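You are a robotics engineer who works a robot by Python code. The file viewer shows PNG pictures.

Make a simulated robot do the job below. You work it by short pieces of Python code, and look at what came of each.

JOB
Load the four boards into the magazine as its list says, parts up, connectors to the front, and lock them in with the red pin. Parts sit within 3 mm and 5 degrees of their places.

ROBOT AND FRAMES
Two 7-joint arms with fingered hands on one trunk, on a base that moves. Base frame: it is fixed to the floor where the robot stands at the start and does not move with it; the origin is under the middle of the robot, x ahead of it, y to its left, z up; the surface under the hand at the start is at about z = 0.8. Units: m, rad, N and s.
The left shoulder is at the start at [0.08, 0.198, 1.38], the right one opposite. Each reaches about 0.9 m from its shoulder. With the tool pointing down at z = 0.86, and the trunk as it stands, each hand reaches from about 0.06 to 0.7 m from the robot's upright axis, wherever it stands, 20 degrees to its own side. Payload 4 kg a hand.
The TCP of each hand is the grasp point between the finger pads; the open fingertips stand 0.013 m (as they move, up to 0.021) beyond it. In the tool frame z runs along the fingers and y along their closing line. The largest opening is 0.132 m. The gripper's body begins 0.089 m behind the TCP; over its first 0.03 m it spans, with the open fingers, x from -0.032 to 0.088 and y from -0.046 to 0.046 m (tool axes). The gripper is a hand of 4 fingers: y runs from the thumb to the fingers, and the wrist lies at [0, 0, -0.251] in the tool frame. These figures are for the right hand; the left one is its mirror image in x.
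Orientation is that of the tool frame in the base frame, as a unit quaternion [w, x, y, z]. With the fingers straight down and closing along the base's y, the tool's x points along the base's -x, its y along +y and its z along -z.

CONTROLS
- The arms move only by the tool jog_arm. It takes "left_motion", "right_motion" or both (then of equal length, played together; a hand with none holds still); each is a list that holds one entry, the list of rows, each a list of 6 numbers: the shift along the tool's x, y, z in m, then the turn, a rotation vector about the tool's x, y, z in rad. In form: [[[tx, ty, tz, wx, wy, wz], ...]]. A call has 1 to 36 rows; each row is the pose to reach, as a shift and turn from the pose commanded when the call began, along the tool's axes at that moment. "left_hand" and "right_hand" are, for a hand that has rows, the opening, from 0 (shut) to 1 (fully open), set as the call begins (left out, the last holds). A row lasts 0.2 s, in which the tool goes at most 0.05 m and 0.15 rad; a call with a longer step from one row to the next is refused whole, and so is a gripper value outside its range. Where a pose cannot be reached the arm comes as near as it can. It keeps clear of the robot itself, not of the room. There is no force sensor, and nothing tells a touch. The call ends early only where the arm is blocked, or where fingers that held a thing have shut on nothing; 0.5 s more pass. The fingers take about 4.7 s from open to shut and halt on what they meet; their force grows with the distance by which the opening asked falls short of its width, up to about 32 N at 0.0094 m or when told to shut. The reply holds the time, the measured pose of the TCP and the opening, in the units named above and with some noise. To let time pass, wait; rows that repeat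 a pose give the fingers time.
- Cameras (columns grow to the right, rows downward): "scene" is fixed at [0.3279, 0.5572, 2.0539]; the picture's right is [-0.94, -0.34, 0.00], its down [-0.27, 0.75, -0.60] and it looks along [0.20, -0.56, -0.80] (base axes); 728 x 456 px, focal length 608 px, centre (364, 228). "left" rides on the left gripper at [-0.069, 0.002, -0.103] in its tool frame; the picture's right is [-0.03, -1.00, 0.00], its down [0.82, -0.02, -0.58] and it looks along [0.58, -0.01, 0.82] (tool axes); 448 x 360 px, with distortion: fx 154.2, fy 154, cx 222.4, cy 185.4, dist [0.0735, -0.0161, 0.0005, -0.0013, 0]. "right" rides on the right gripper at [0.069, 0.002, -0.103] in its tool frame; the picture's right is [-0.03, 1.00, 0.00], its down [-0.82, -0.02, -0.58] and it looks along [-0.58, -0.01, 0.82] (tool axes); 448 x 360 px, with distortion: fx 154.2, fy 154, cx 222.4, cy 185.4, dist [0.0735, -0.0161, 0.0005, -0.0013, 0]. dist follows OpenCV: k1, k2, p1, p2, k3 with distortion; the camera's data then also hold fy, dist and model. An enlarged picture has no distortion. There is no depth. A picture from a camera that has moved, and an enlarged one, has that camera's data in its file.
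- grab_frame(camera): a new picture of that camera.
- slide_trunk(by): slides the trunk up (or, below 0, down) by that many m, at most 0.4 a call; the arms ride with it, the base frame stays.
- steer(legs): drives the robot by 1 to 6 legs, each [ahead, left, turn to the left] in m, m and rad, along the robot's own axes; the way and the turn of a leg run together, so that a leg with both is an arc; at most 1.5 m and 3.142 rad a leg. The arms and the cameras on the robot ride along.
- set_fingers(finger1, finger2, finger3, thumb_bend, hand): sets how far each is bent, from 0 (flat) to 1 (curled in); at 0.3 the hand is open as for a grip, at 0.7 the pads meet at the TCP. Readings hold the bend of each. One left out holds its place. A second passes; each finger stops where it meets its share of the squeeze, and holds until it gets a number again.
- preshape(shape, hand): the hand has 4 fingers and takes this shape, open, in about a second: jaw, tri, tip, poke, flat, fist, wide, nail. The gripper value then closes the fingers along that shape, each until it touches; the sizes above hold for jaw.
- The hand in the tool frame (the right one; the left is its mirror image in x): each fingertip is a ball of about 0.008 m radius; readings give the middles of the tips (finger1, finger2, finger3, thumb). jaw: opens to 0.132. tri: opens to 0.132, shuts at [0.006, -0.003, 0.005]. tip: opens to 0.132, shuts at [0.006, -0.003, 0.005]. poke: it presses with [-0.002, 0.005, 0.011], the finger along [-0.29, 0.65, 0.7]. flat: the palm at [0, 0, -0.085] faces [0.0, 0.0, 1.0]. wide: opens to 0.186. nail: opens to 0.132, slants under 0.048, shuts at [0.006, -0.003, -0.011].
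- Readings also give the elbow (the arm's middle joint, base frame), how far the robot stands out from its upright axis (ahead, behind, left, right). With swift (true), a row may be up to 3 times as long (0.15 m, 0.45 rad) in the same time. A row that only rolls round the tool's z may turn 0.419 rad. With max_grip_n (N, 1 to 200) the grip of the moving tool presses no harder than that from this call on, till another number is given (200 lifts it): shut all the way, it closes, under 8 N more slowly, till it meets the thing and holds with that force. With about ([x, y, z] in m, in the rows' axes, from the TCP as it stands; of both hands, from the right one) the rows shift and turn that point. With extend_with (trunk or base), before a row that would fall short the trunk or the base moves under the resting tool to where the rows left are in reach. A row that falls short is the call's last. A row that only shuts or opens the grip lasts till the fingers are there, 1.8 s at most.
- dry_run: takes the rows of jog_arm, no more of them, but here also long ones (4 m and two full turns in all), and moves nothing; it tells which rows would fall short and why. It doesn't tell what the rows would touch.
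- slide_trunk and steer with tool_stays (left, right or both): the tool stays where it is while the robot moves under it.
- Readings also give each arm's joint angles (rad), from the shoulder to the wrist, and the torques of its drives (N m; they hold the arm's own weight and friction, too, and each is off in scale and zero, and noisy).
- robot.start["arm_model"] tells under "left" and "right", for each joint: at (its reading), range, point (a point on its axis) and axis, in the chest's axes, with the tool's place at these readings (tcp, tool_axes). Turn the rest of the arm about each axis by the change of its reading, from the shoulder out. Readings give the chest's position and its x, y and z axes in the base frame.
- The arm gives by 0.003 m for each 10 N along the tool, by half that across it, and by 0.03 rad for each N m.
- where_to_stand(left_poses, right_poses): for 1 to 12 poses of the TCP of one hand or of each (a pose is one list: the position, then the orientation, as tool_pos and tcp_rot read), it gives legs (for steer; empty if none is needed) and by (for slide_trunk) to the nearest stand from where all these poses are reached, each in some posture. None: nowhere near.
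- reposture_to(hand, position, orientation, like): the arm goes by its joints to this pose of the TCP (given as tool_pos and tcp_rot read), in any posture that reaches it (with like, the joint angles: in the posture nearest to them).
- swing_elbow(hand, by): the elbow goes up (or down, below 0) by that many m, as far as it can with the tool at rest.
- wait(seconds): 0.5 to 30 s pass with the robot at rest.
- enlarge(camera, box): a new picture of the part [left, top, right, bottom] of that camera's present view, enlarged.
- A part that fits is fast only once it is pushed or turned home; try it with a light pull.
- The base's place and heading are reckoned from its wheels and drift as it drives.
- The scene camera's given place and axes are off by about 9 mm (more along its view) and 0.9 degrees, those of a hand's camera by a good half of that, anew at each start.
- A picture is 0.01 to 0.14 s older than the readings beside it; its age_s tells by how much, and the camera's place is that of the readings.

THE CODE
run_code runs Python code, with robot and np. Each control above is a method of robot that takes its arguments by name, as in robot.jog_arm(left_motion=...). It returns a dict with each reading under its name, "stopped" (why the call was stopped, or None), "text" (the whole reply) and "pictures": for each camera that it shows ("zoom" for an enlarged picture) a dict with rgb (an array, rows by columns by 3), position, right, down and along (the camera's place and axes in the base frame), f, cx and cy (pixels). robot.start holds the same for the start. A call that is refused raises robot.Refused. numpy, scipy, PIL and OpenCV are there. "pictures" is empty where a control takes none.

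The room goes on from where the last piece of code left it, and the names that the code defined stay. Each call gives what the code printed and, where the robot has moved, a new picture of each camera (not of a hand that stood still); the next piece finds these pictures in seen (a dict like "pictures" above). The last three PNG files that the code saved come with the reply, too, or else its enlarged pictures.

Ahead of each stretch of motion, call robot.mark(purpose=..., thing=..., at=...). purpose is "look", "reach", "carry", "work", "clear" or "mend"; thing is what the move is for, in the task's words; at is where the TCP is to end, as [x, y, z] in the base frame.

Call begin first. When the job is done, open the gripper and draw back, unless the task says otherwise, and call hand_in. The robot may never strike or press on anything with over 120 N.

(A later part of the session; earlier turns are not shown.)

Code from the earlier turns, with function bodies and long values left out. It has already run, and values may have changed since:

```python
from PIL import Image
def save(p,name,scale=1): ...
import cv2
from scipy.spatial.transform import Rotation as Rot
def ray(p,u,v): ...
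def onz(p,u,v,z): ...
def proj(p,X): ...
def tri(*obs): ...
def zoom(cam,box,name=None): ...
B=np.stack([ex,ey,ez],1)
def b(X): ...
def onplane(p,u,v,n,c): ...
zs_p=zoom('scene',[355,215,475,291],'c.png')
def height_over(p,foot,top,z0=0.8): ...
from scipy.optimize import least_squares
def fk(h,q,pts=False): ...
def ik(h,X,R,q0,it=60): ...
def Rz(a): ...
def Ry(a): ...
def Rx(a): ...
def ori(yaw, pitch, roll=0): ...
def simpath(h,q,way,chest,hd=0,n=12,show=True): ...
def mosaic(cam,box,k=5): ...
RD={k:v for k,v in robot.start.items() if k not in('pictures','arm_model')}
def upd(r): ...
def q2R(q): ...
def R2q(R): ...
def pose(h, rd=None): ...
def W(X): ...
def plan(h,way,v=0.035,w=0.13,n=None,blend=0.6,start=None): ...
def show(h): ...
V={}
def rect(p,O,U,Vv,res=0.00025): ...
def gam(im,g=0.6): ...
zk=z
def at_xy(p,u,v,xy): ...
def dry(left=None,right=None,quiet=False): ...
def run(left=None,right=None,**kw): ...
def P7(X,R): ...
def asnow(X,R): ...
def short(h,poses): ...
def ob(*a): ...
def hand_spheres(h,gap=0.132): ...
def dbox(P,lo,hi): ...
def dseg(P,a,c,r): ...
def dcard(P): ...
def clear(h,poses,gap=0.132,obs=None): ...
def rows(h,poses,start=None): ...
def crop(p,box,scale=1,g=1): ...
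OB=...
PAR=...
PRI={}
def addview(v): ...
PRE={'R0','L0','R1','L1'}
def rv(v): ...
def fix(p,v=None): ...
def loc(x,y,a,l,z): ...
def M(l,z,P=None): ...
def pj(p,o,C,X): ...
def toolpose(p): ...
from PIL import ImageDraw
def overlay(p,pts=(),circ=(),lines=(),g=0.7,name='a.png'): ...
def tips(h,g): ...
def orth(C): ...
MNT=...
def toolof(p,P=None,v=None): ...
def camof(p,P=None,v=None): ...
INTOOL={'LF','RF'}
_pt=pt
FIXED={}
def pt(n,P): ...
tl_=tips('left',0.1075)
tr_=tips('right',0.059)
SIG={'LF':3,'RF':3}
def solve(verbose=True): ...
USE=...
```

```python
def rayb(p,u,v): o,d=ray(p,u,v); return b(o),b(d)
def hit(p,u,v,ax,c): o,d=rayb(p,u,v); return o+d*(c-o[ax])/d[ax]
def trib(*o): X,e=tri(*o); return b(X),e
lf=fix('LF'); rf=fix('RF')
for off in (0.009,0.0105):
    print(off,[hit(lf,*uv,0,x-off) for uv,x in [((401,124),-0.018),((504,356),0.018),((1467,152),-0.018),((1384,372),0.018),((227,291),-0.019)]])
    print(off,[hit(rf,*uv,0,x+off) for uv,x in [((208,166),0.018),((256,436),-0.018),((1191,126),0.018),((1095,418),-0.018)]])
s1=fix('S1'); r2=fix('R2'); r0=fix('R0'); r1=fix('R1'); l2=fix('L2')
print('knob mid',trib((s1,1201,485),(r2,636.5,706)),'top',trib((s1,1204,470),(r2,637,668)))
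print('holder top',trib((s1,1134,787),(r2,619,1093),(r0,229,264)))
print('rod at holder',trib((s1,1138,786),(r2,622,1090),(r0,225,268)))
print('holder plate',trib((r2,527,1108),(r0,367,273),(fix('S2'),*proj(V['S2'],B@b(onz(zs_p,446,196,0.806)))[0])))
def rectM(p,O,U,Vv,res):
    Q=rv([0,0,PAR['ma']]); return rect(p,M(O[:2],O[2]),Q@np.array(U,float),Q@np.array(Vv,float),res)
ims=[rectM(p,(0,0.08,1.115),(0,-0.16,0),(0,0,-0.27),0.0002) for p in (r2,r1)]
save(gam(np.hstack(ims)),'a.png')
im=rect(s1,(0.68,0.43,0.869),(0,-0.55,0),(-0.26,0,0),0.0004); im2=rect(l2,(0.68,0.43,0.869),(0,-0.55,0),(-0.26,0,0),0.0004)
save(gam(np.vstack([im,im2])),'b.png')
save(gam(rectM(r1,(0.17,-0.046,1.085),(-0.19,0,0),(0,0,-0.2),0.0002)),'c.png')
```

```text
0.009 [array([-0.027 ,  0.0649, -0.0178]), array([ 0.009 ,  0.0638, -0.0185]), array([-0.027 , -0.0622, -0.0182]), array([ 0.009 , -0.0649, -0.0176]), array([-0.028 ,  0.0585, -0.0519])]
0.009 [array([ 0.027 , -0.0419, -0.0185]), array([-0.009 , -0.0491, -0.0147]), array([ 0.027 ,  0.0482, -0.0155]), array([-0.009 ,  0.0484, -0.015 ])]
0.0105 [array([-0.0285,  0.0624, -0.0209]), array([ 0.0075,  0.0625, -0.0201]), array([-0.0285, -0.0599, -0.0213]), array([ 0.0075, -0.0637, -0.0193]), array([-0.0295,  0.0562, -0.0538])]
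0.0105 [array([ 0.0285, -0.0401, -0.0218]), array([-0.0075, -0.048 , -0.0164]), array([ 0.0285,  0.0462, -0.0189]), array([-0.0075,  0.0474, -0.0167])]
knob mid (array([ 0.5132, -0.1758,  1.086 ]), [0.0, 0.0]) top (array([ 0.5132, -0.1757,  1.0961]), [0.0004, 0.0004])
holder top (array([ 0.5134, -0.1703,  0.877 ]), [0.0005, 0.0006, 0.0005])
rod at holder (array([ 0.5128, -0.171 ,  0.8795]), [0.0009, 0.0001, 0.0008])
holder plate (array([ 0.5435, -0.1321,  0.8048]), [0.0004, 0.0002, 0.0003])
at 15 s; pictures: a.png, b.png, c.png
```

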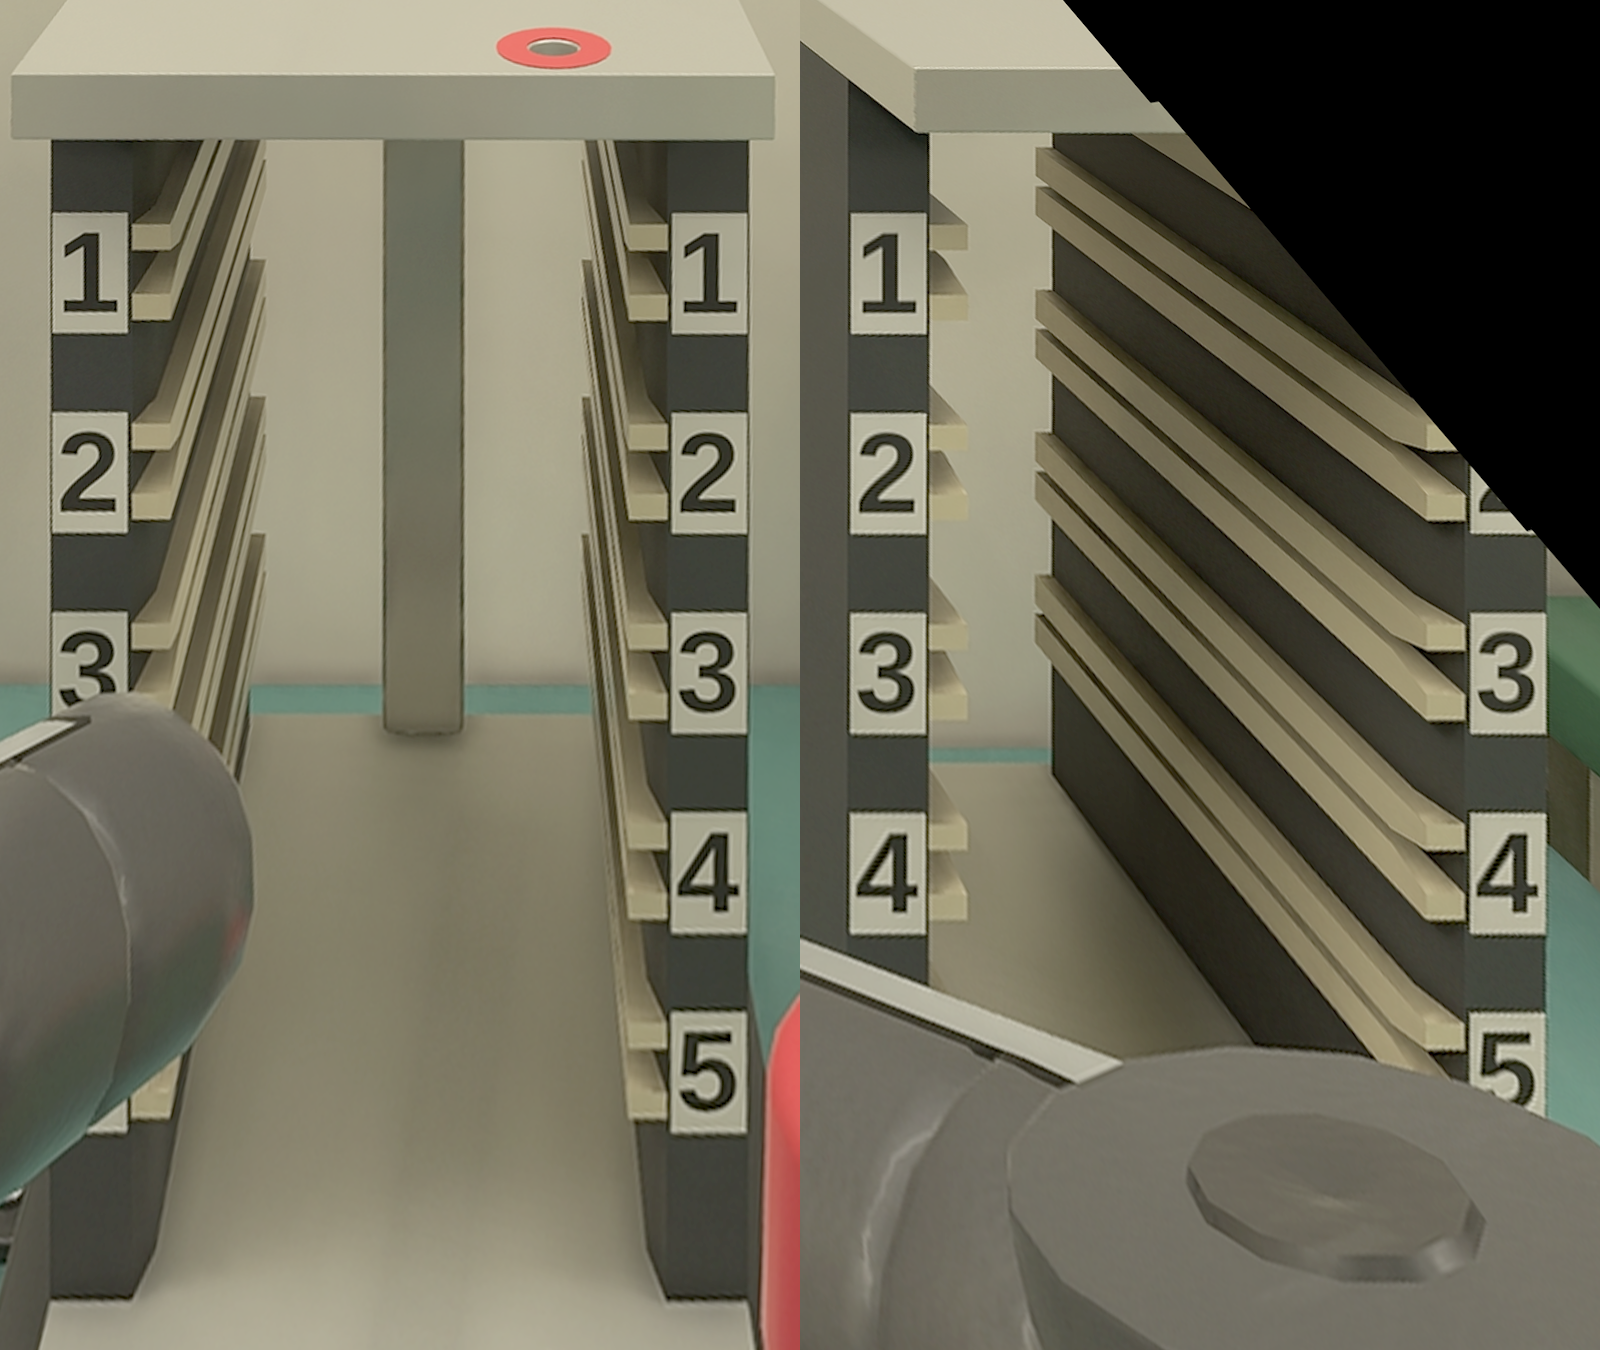

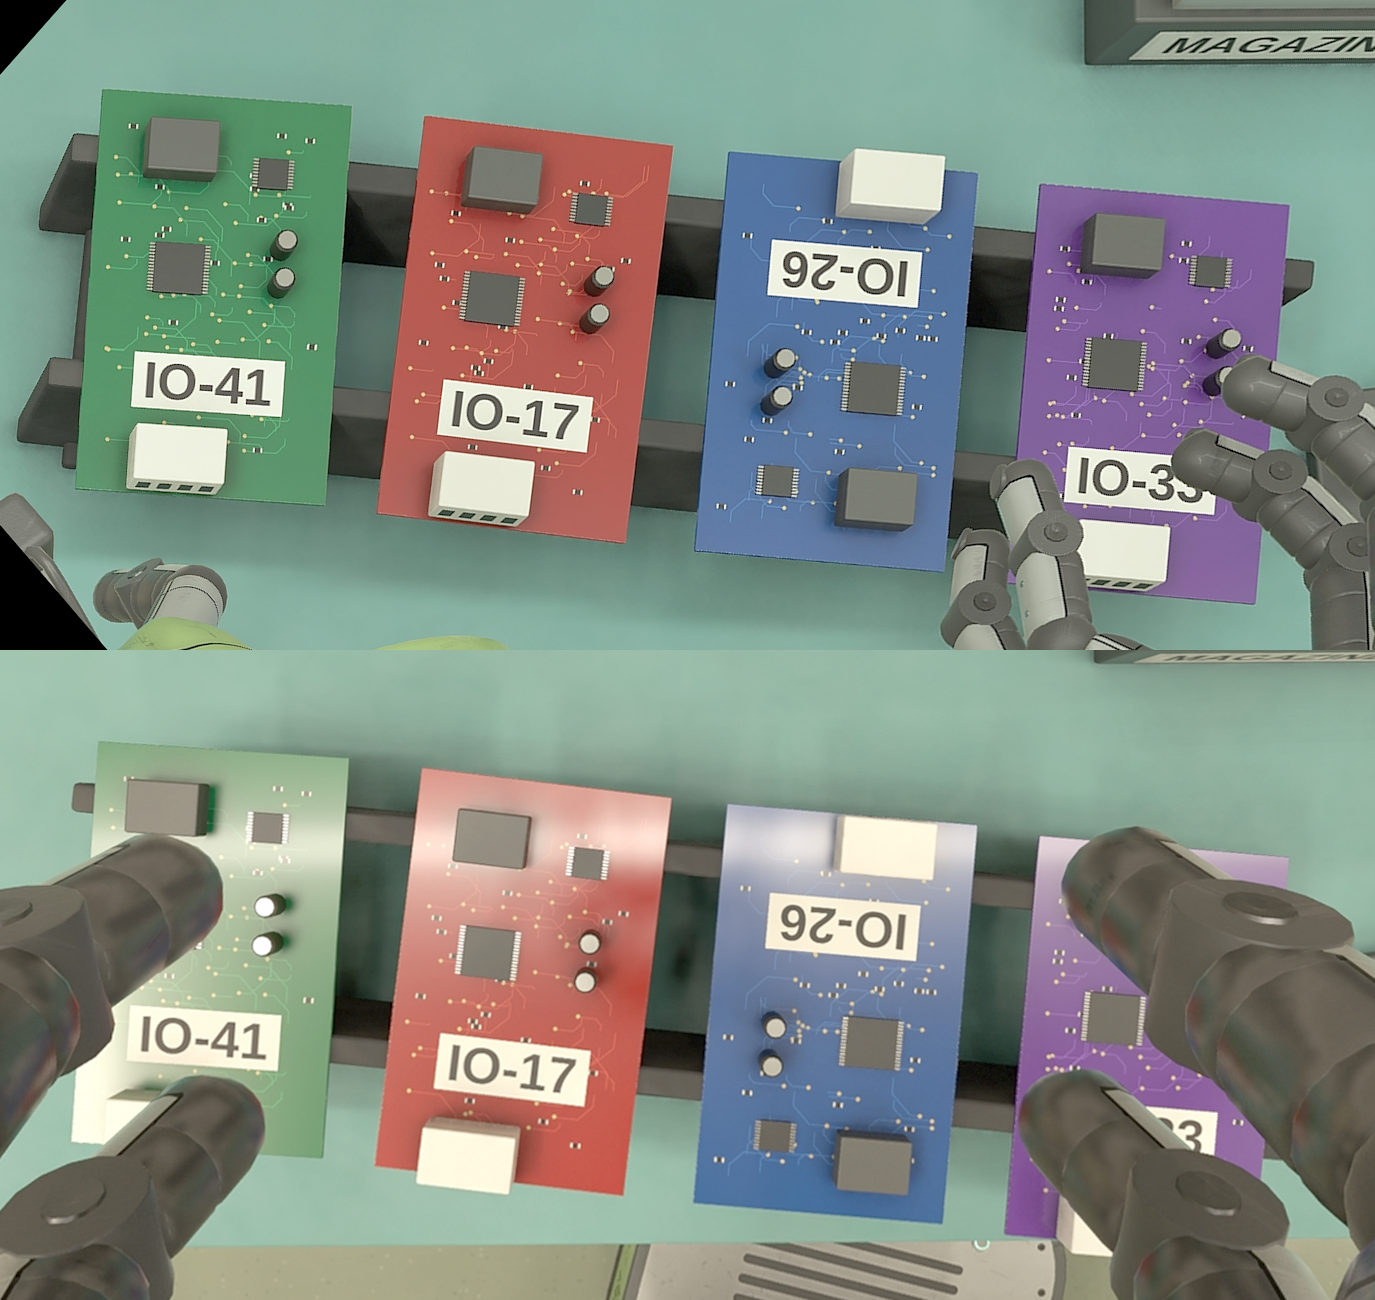

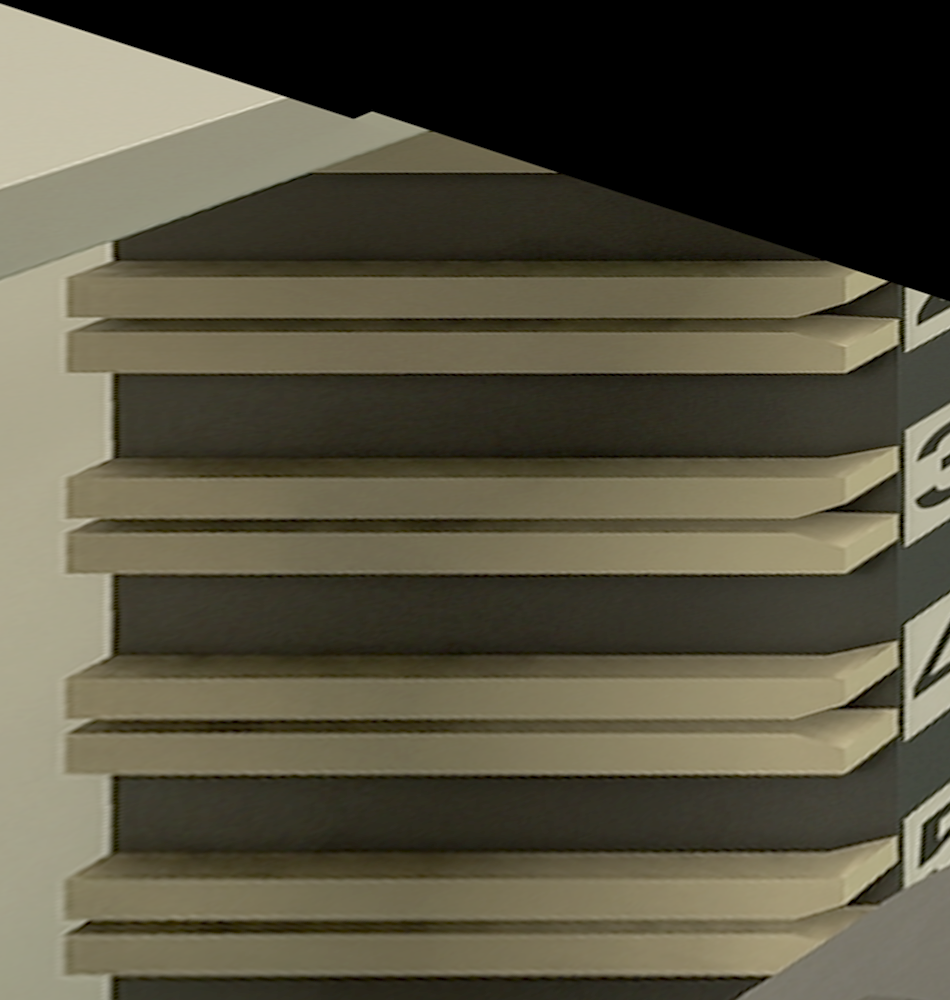

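```python
V['S3']=mosaic('scene',[135,55,300,205],5)
X,R=pose('left'); S_=hand_spheres('left',0.107)
save(V['S3'],'b.png')
overlay(fix('S3'),circ=[(X+R@s[:3],s[3]) for s in list(S_[-16:])+list(S_[[14,29,44,59]])],pts=[X+R@np.array([0,0,z]) for z in (0,-0.1,-0.15,-0.2,-0.251)])
zk['cam']='scene'; k=fix(zk); X0,R0_=toolof(V['R0'],None,'R0')
for uv in [(345,360),(335,402),(318,495)]:
    o,d=rayb(k,uv[0]/1.5,uv[1]/1.5); o=R0_.T@(o-X0); d=R0_.T@d
    print([o+d*(y-o[1])/d[1] for y in (-0.01,0.01)])
```

```text
[array([-0.0548, -0.01  , -0.1287]), array([-0.0522,  0.01  , -0.1511])]
[array([-0.0553, -0.01  , -0.1152]), array([-0.0528,  0.01  , -0.1379])]
[array([-0.0555, -0.01  , -0.085 ]), array([-0.0529,  0.01  , -0.1084])]
at 15 s; pictures: b.png, a.png
```

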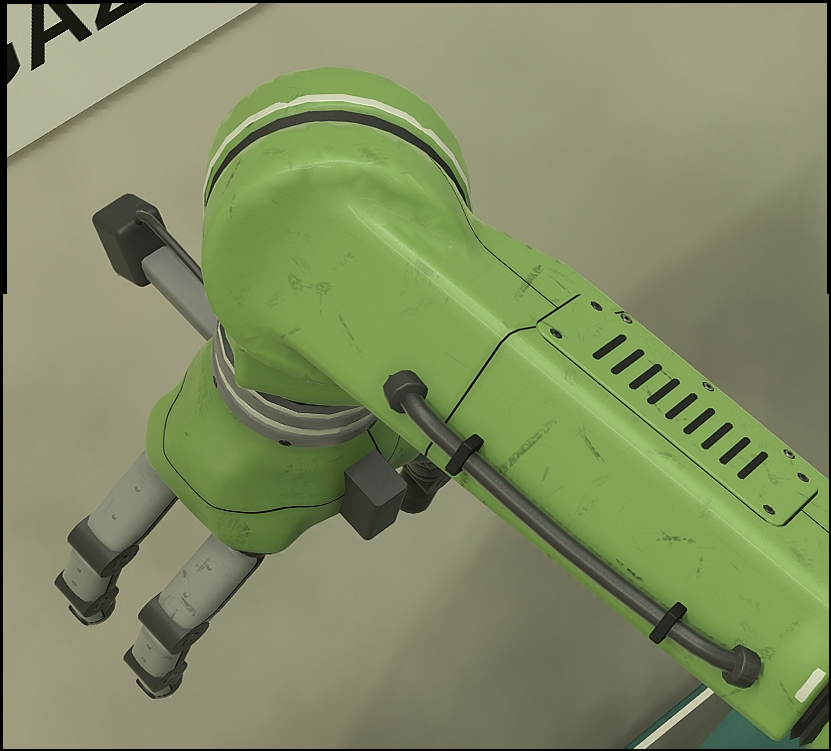

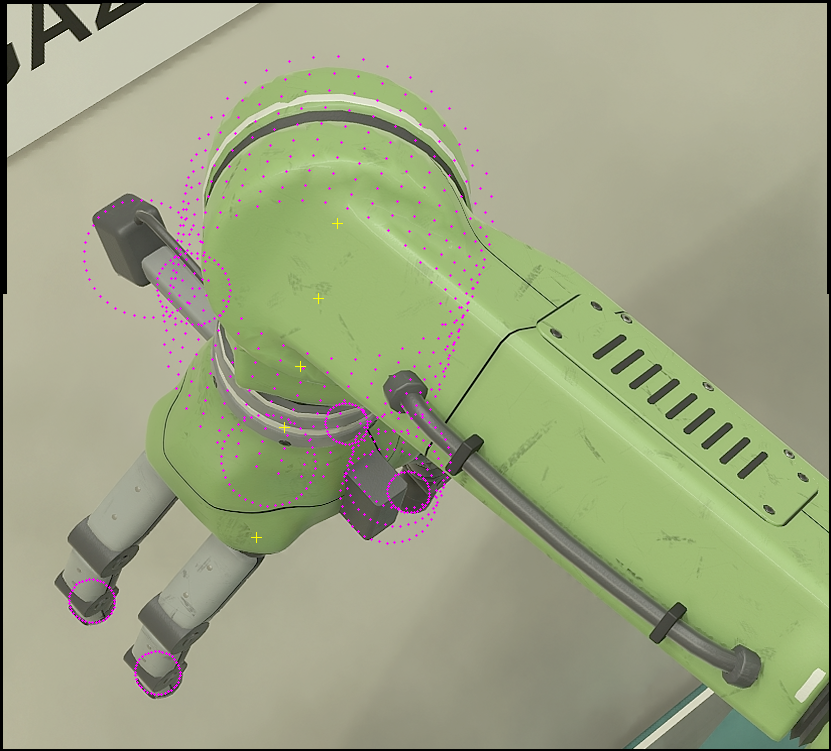

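```python
RYAW=-0.1012
def railx(y,rear=False): return 0.5248-0.007+0.1015*(y-0.286)+(0.0905 if rear else 0)
CZ=-0.0025; PG=12
def grasp(k,side=0,along=0):
    a=PAR[k+'a']; c=np.array([PAR[k+'x'],PAR[k+'y'],PAR['bz']-0.0008]); u=np.array([np.cos(a),np.sin(a),0]); n=np.array([-u[1],u[0],0])
    s=0
    for _ in range(5): p=c+s*u; s+=railx(p[1],k=='B')-p[0]
    sg=-1 if k=='B' else 1
    R=ori(np.degrees(RYAW)+(180 if k=='B' else 0),PG,-180)
    return c+(s-0.001*sg+along)*u+side*n-R[:,2]*CZ,R
Xg,Rg=grasp('R',-0.0012); print(Xg)
knob=np.array([0.5132,-0.1758,1.0855]); Rk=Rx(1.3)@ori(-12,72,-180); Xk=knob-Rk@np.array([-0.018,0,0.005])
pl=plan('left',[((0.70,0.24,1.15),ori(0,24,-45)),((0.55,0.228,1.03),ori(-3,17,-120)),(Xg-0.07*Rg[:,2],Rg),(Xg-0.035*Rg[:,2],Rg,0.025)],v=0.04,w=0.145)
pr=plan('right',[(Xk,Rk)],n=10); pr+=[pr[-1]]*(len(pl)-10)
clear('left',pl,0.107); print(len(pl))
robot.mark(purpose='reach',thing='red pin',at=W(Xk))
r=run(pl,pr); print(Xk,Xg-0.035*Rg[:,2])
V['R4']=mosaic('right',[110,20,345,260],5); V['L4']=mosaic('left',[90,90,440,330],5); V['S4']=mosaic('scene',[400,130,545,275],5)
save(gam(V['R4']['rgb'],0.8),'a.png'); save(gam(V['L4']['rgb'],0.7),'b.png')
```

```text
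[0.511  0.2239 0.8671]
left {'pin': (0.318, 24), 'card': (0.069, 3), 'wall': (0.075, 0), 'bench': (0.082, 24), 'mag': (0.226, 5), 'rack': (-0.003, 24)}
25
t 21.4 stopped: None
  > left joints allow a turn about the tool's z of: [3.491, -2.618]
  > right joints allow a turn about the tool's z of: [4.189, -2.094]
left tcp [0.5031 0.2233 0.8981] z [ 0.2093 -0.0208 -0.9776] y [-0.0963 -0.9954  0.0006] gap 0.1063 q [0.562, -0.328, 0.401, 1.923, 2.416, 2.257, 0.384] elbow [0.17 0.14 1.05]
right tcp [ 0.514  -0.1766  1.104 ] z [ 0.9301 -0.1866 -0.3164] y [-0.2031 -0.979  -0.0198] gap 0.0587 q [-0.757, -0.726, 0.817, 1.918, 2.007, 1.201, -1.121] elbow [ 0.02 -0.27  1.09]
[ 0.514  -0.1764  1.1042] [0.5037 0.2246 0.9014]
at 21 s; pictures: scene, right, left, a.png, b.png
```

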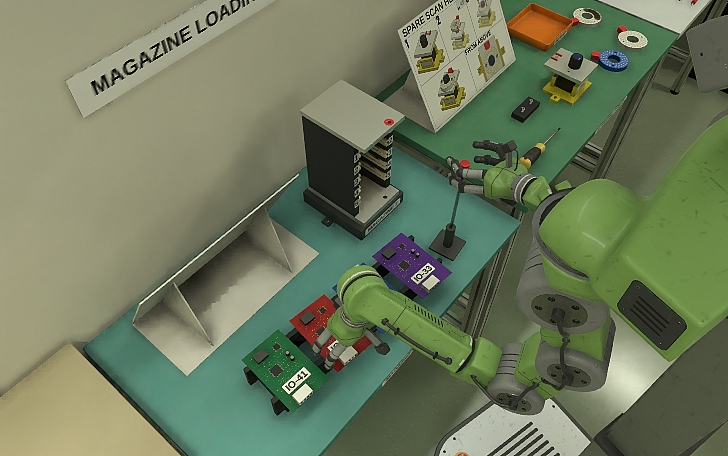

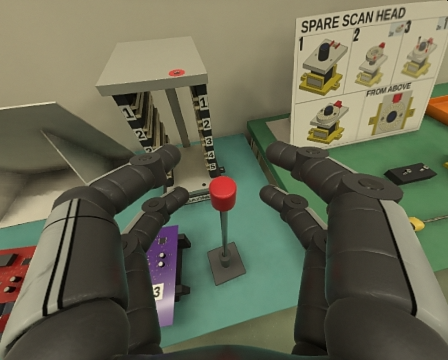

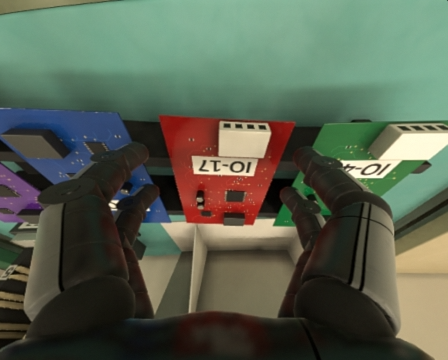

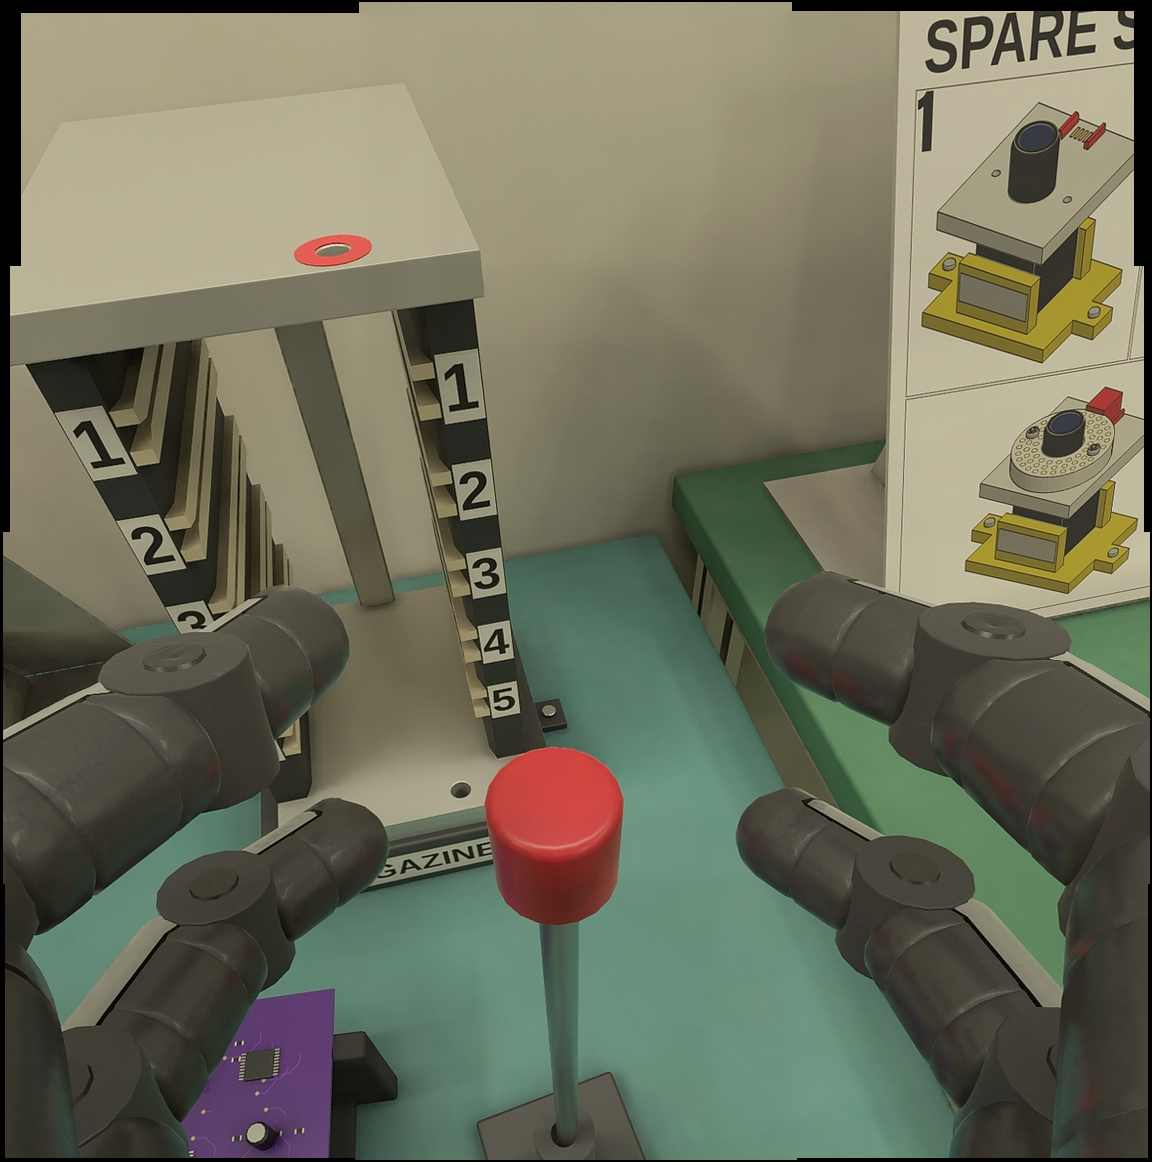

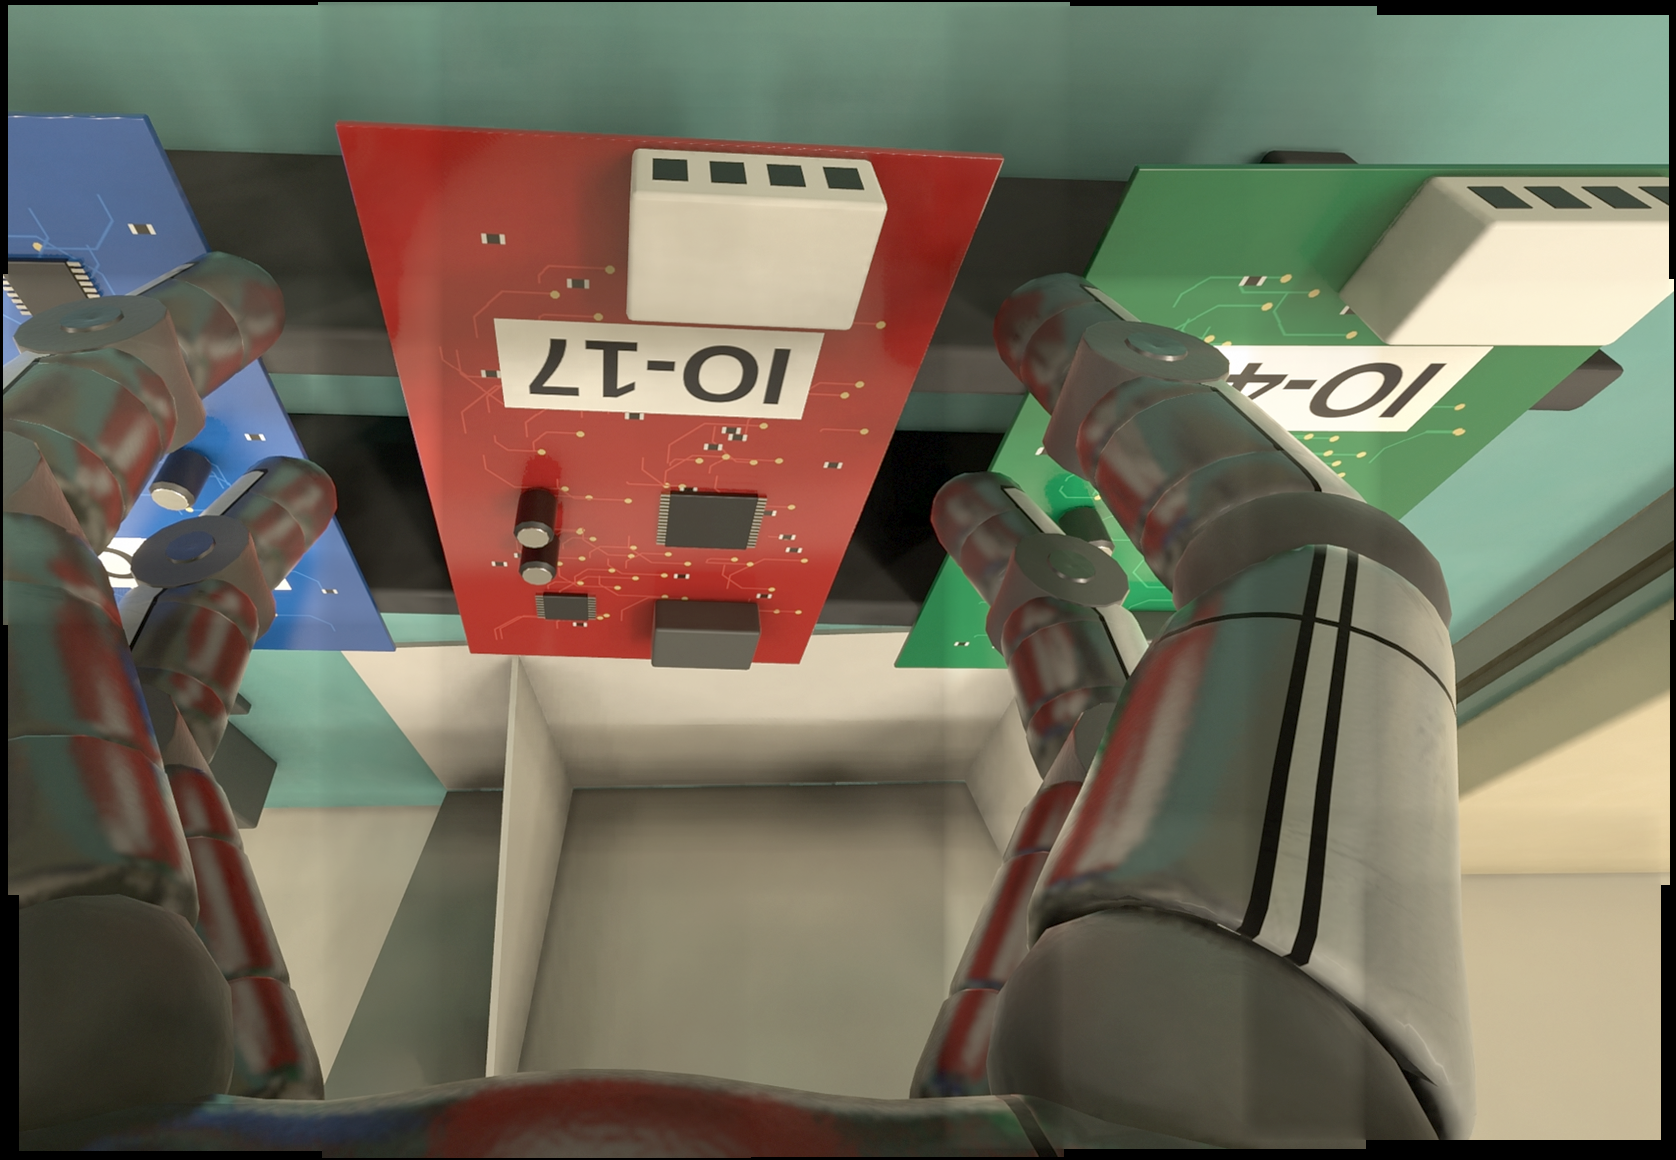

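```python
OB['L4']=dict(R_NR=(336,126),R_NL=(1003,159),R_FL=(800,663),R_FR=(471,653),B_NL=(145,119),B_FL=(394,651),G_NR=(1139,169),G_FR=(895,667))
OB['R4']=dict(T_BL=(61,123),T_BR=(405,83),T_FR=(480,251),T_H=(333,250),F_H=(460.5,790),R1_IT=(433,355),R1_OT=(479,349),R1_OB=(487,418),R1_IB=(444,424),R2_IT=(452,470),R2_OT=(492,464),R2_OB=(498,514),R2_IB=(461,519),L1_OT=(55,413),L1_IT=(103,406),L1_IB=(137,472),L1_OB=(93,479),L2_OT=(117,522),L2_IT=(159,516),L2_IB=(185,566),L2_OB=(147,572),P_FR=(335,989))
addview('L4');addview('R4')
for k in list(PRI):
    if '_' in k: PRI[k]=(0,0.0006 if int(k[-1])<3 else 0.0016)
def addview(v):
    for i in range(6): PAR.setdefault(f'{v}_{i}',0);PRI[f'{v}_{i}']=(0,0.0006 if i<3 else 0.0016)
solve()
s1=fix('S1'); r2=fix('R2'); r4=fix('R4'); l4=fix('L4')
knob,e=trib((s1,1201,485),(r2,636.5,706),(r4,555.5,836)); X,R=toolof(V['R4'],None,'R4'); print('knob in tool',R.T@(knob-X),e)
zr=PAR['bz']-0.0016
print('rail far edge',[hit(l4,*uv,2,zr) for uv in [(330,375),(960,392)]],'near edge',[hit(l4,*uv,2,zr) for uv in [(330,327),(960,346)]])
print([hit(fix('L2'),*uv,2,zr) for uv in [(450,828),(450,858),(700,858),(700,888)]])
save(gam(np.hstack([rect(p,(0.56,0.32,zr),(0,-0.2,0),(-0.1,0,0),0.00025) for p in (l4,s1)]),0.45),'a.png')
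save(gam(np.hstack([rect(p,(0.56,0.32,zr),(0,-0.2,0),(-0.1,0,0),0.00025) for p in (fix('L2'),fix('L3'))]),0.45),'b.png')
save(gam(V['S4']['rgb'],0.7),'c.png')
```

```text
cost 190.01149083657936
S1 rms 0.9 [('R3_IB', [-0.9, 3.1])] [0 0 0 0 0 0]
R0 rms 0.87 [] [ 0.0003 -0.0002 -0.0008  0.0003  0.0016 -0.0009]
L0 rms 0.53 [] [ 0.0002 -0.0003 -0.0001  0.0013 -0.0003 -0.0018]
R1 rms 1.13 [('L2_IB', [-1.4, -3.3])] [-0.0008 -0.      0.0007  0.     -0.0004  0.0027]
L1 rms 0.55 [] [ 0.0004  0.0006 -0.0002 -0.0004  0.0002  0.0008]
L3 rms 0.37 [] [ 0.0001  0.     -0.0001 -0.0004 -0.0002 -0.0008]
L2 rms 0.36 [] [ 0.0005  0.001   0.0003 -0.     -0.0005  0.0006]
R2 rms 0.92 [('F_FL', [-3.6, 0.1])] [-0.0002 -0.0002  0.      0.0005  0.0011 -0.0017]
LF rms 2.45 [('tl0', [4.1, 2.9]), ('tl2', [3.1, 0.1])] [0 0 0 0 0 0]
RF rms 1.01 [] [0 0 0 0 0 0]
L4 rms 0.45 [] [-0.0006 -0.0003  0.0001 -0.0001 -0.0012  0.0006]
R4 rms 1.15 [('R2_IT', [-0.1, -3.7]), ('R2_OT', [-0.6, -4.3])] [ 0.0002 -0.0006 -0.     -0.0007  0.0008  0.    ]
bz=0.8703(0.4), bL=0.1597(0.1), bW=0.0998(0.1), Gx=0.5607(0.5), Gy=0.3458(0.4), Ga=-0.0684(1.4), Rx=0.5479(0.4), Ry=0.2213(0.3), Ra=-0.1199(1.3), Bx=0.5349(0.4), By=0.0968(0.3), Ba=-0.0860(1.4), Px=0.5219(0.4), Py=-0.0275(0.3), Pa=-0.0859(1.4), mx=0.7204(0.5), my=-0.1251(0.4), ma=0.0049(1.3), hw=0.0697(0.1), xf=-0.0296(0.2), xb=0.1599(0.3), zb=0.8541(0.5), zt=1.1108(0.4), hx=-0.0157(0.2), hy=-0.0301(0.1), z1=1.0607(0.4), pit=0.0400(0.0), lh=0.0116(0.0), li=0.0543(0.1), lo=0.0696(0.1), kx=0.7395(0.6), kyl=0.4775(0.8), kyr=0.0569(0.4), kz=0.8023(0.7), ka=0.0050(1.6), ox=-0.0013(0.5), oy=0.0003(0.8), oa=0.0108(1.2), scene0=0.0051(1.4), scene1=0.0112(1.5), scene2=0.0050(1.0), scene3=-0.0001(1.1), scene4=0.0020(1.1), scene5=-0.0047(1.0), left0=0.0028(0.3), left1=0.0007(0.3),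 left2=0.0017(0.4), left3=-0.0077(1.1), left4=-0.0070(1.0), left5=-0.0017(1.2), right0=-0.0018(0.2), right1=0.0011(0.2), right2=0.0096(0.4), right3=-0.0038(1.0), right4=0.0016(1.0), right5=0.0032(1.2)
knob in tool [-0.0174 -0.0012  0.0042] [0.0001, 0.0001, 0.0002]
rail far edge [array([0.5114, 0.1608, 0.8687]), array([0.5241, 0.2854, 0.8687])] near edge [array([0.4999, 0.1653, 0.8687]), array([0.5122, 0.2828, 0.8687])]
[array([0.5284, 0.2882, 0.8687]), array([0.5131, 0.289 , 0.8687]), array([0.5167, 0.165 , 0.8687]), array([0.5011, 0.1645, 0.8687])]
at 21 s; pictures: a.png, b.png, c.png
```

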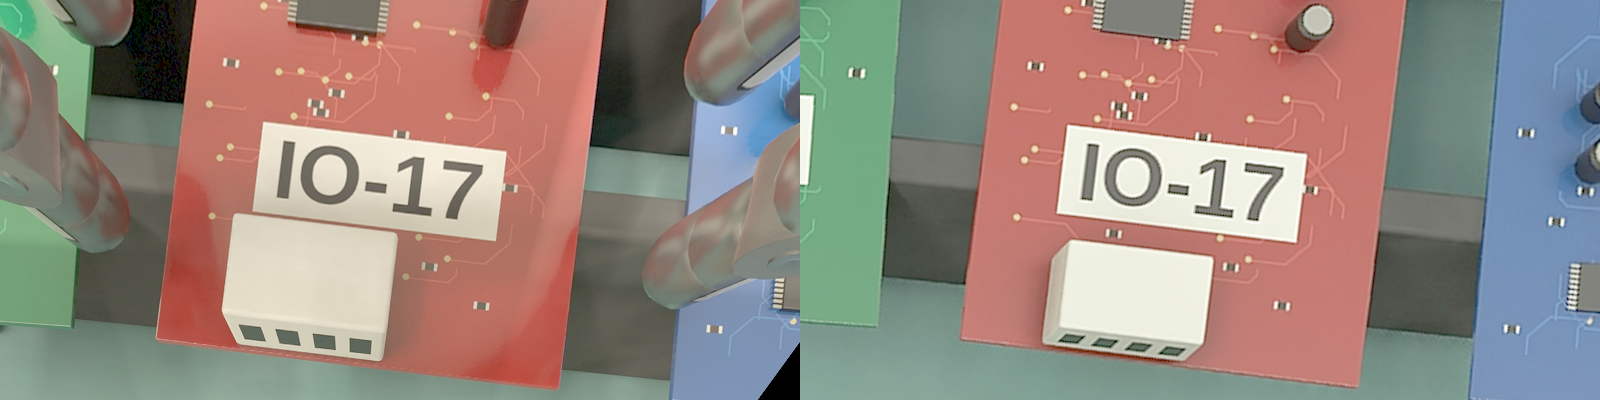

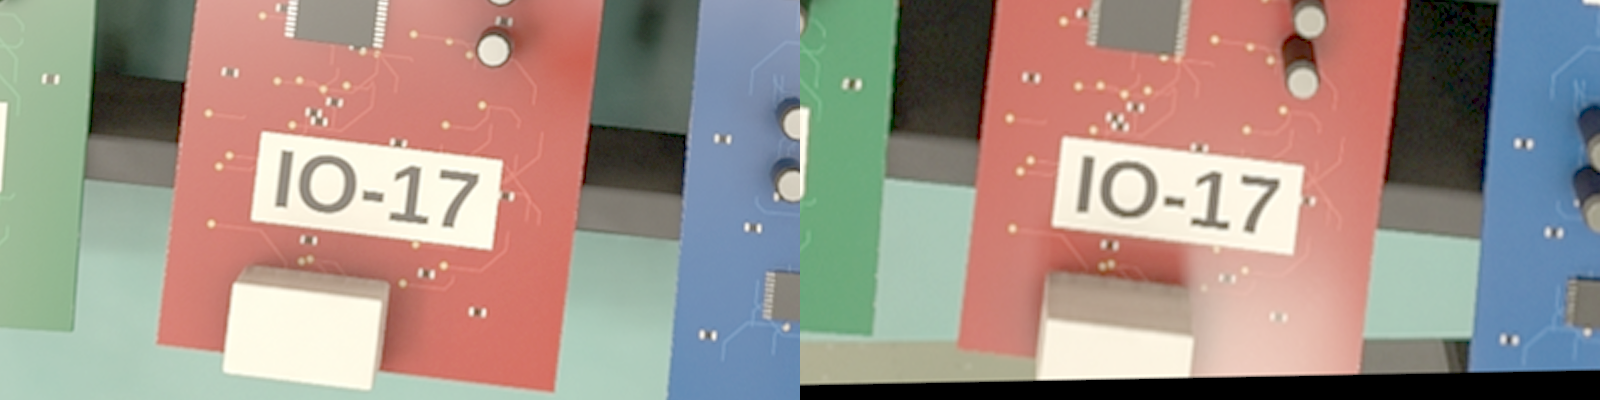

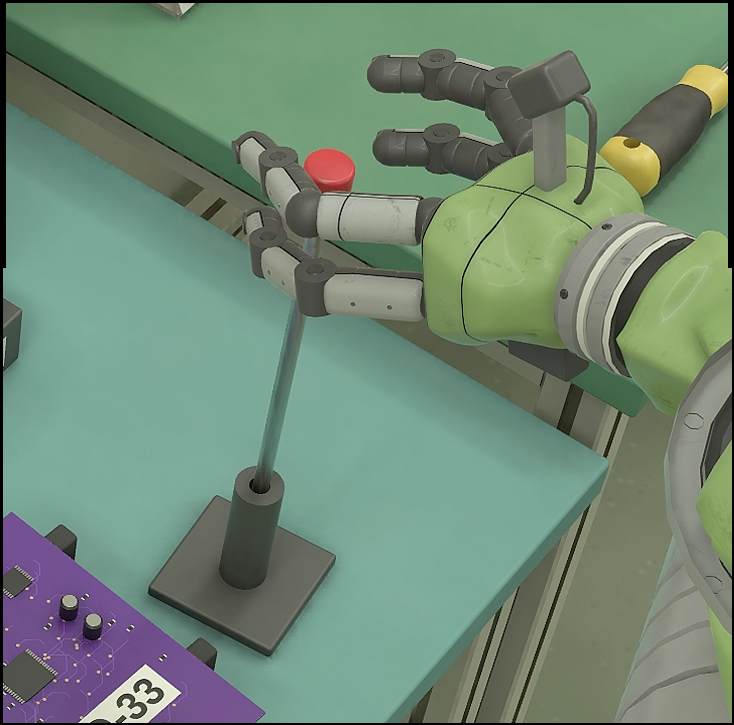

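```python
CMD={h:pose(h) for h in ('left','right')}
def run(left=None,right=None,rel='cmd',**kw):
    a={};new={}
    for h,p in (('left',left),('right',right)):
        if p:
            a[h+'_motion']=rows(h,p,CMD[h] if rel=='cmd' else None); l=np.array(a[h+'_motion'][0][-1]); X,R=CMD[h]; new[h]=(X+R@l[:3],R@rv(l[3:]))
    t=robot.dry_run(**a)['text']
    if 'fall short' in t: raise RuntimeError(t)
    r=upd(robot.jog_arm(**a,**kw)); print('t',r['t'],'stopped:',r['stopped'])
    for l in r['text'].split('\n'):
        if not l.startswith(('t:','left_','right_','trunk','robot x','stands','chest','left joints','right joints')): print('  >',l)
    for h in new:
        CMD[h]=pose(h) if r['stopped'] else new[h]; show(h); X,R=pose(h)
        print('   meas-cmd',X-CMD[h][0],Rot.from_matrix(R@CMD[h][1].T).as_rotvec(),'tips',np.array(RD[h+'_fingertips'])[:,1:].ravel(),'tq',RD[h+'_joint torques'])
    return r
def grip(h,val,n=1,**kw): return run(**{h:[CMD[h]]*n,h+'_hand':val},**kw)
robot.mark(purpose='reach',thing='red pin',at=W(Xk))
r=grip('right',0.06,n=2,max_grip_n=24)
V['R5']=mosaic('right',[150,120,300,290],5); V['S5']=mosaic('scene',[400,130,545,275],5)
save(gam(V['R5']['rgb'],0.7),'a.png'); save(gam(V['S5']['rgb'],0.7),'b.png')
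```

```text
t 23.1 stopped: None
right tcp [ 0.514  -0.1766  1.104 ] z [ 0.9301 -0.1866 -0.3164] y [-0.2031 -0.979  -0.0198] gap 0.0116 q [-0.757, -0.726, 0.817, 1.918, 2.007, 1.201, -1.121] elbow [ 0.02 -0.27  1.09]
   meas-cmd [0. 0. 0.] [0. 0. 0.] tips [ 0.0078  0.0022  0.0176  0.0047 -0.0173  0.0051 -0.0075  0.0029] tq [0.01, 2.76, 9.34, 6.51, -0.68, -1.04, 0.04]
at 23 s; pictures: scene, right, a.png, b.png
```

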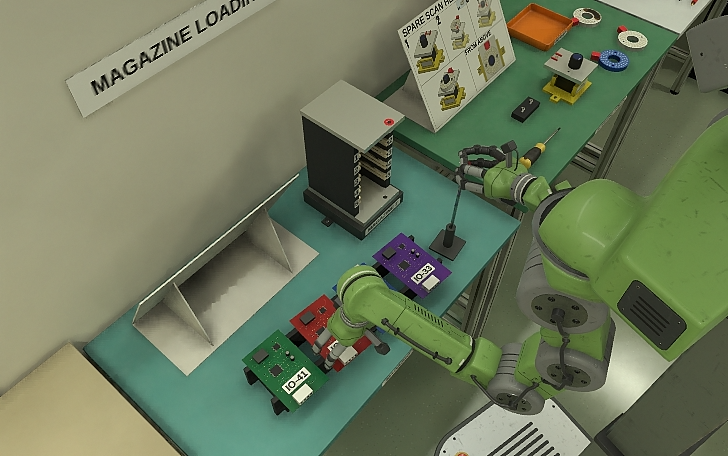

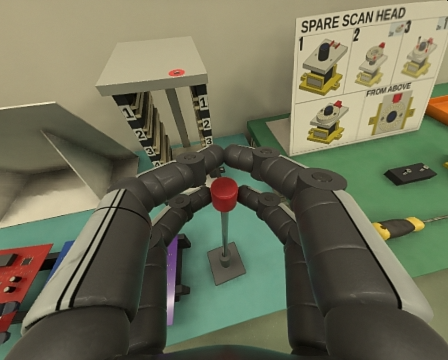

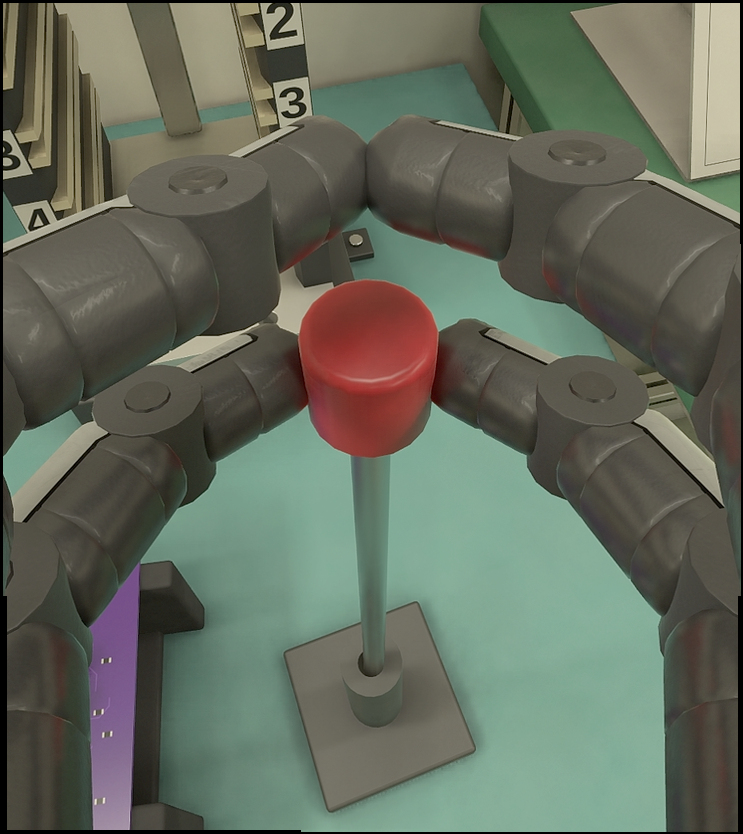

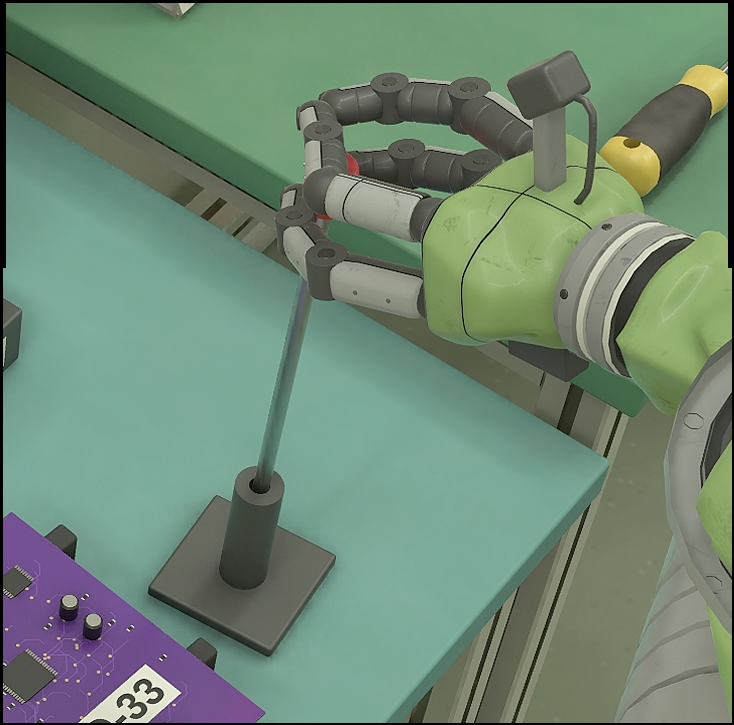

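```python
KT=np.array([-0.0174,0,0.0045])
def pinpose(k,R): return (np.array(k)-R@KT,R)
park=pinpose((0.56,-0.45,1.30),ori(-45,72,-180))
robot.mark(purpose='carry',thing='red pin',at=W(park[0]))
pr=plan('right',[pinpose((0.5134,-0.1725,1.131),Rx(0.6)@ori(-12,72,-180))+(0.015,)],start=CMD['right'],blend=0.4)
r=run(right=pr)
V['R6']=mosaic('right',[150,120,300,290],5); V['S6']=mosaic('scene',[400,120,545,265],5)
save(gam(np.hstack([V['R6']['rgb'][:720],V['S6']['rgb'][:720]]),0.7),'a.png')
```

```text
t 24.7 stopped: None
right tcp [ 0.5136 -0.1733  1.1506] z [ 0.9306 -0.1995 -0.3069] y [-0.2126 -0.9771 -0.0093] gap 0.0135 q [-0.784, -0.724, 0.922, 1.941, 1.977, 1.33, -1.253] elbow [ 0.04 -0.26  1.09]
   meas-cmd [-0.0008 -0.0004  0.0017] [-0.0019 -0.0041 -0.0048] tips [ 0.0077  0.0014  0.0176  0.0047 -0.0158  0.0056 -0.0074  0.0031] tq [0.52, 3.78, 10.72, 6.36, -0.81, -1.37, 0.07]
at 25 s; pictures: scene, right, a.png
```

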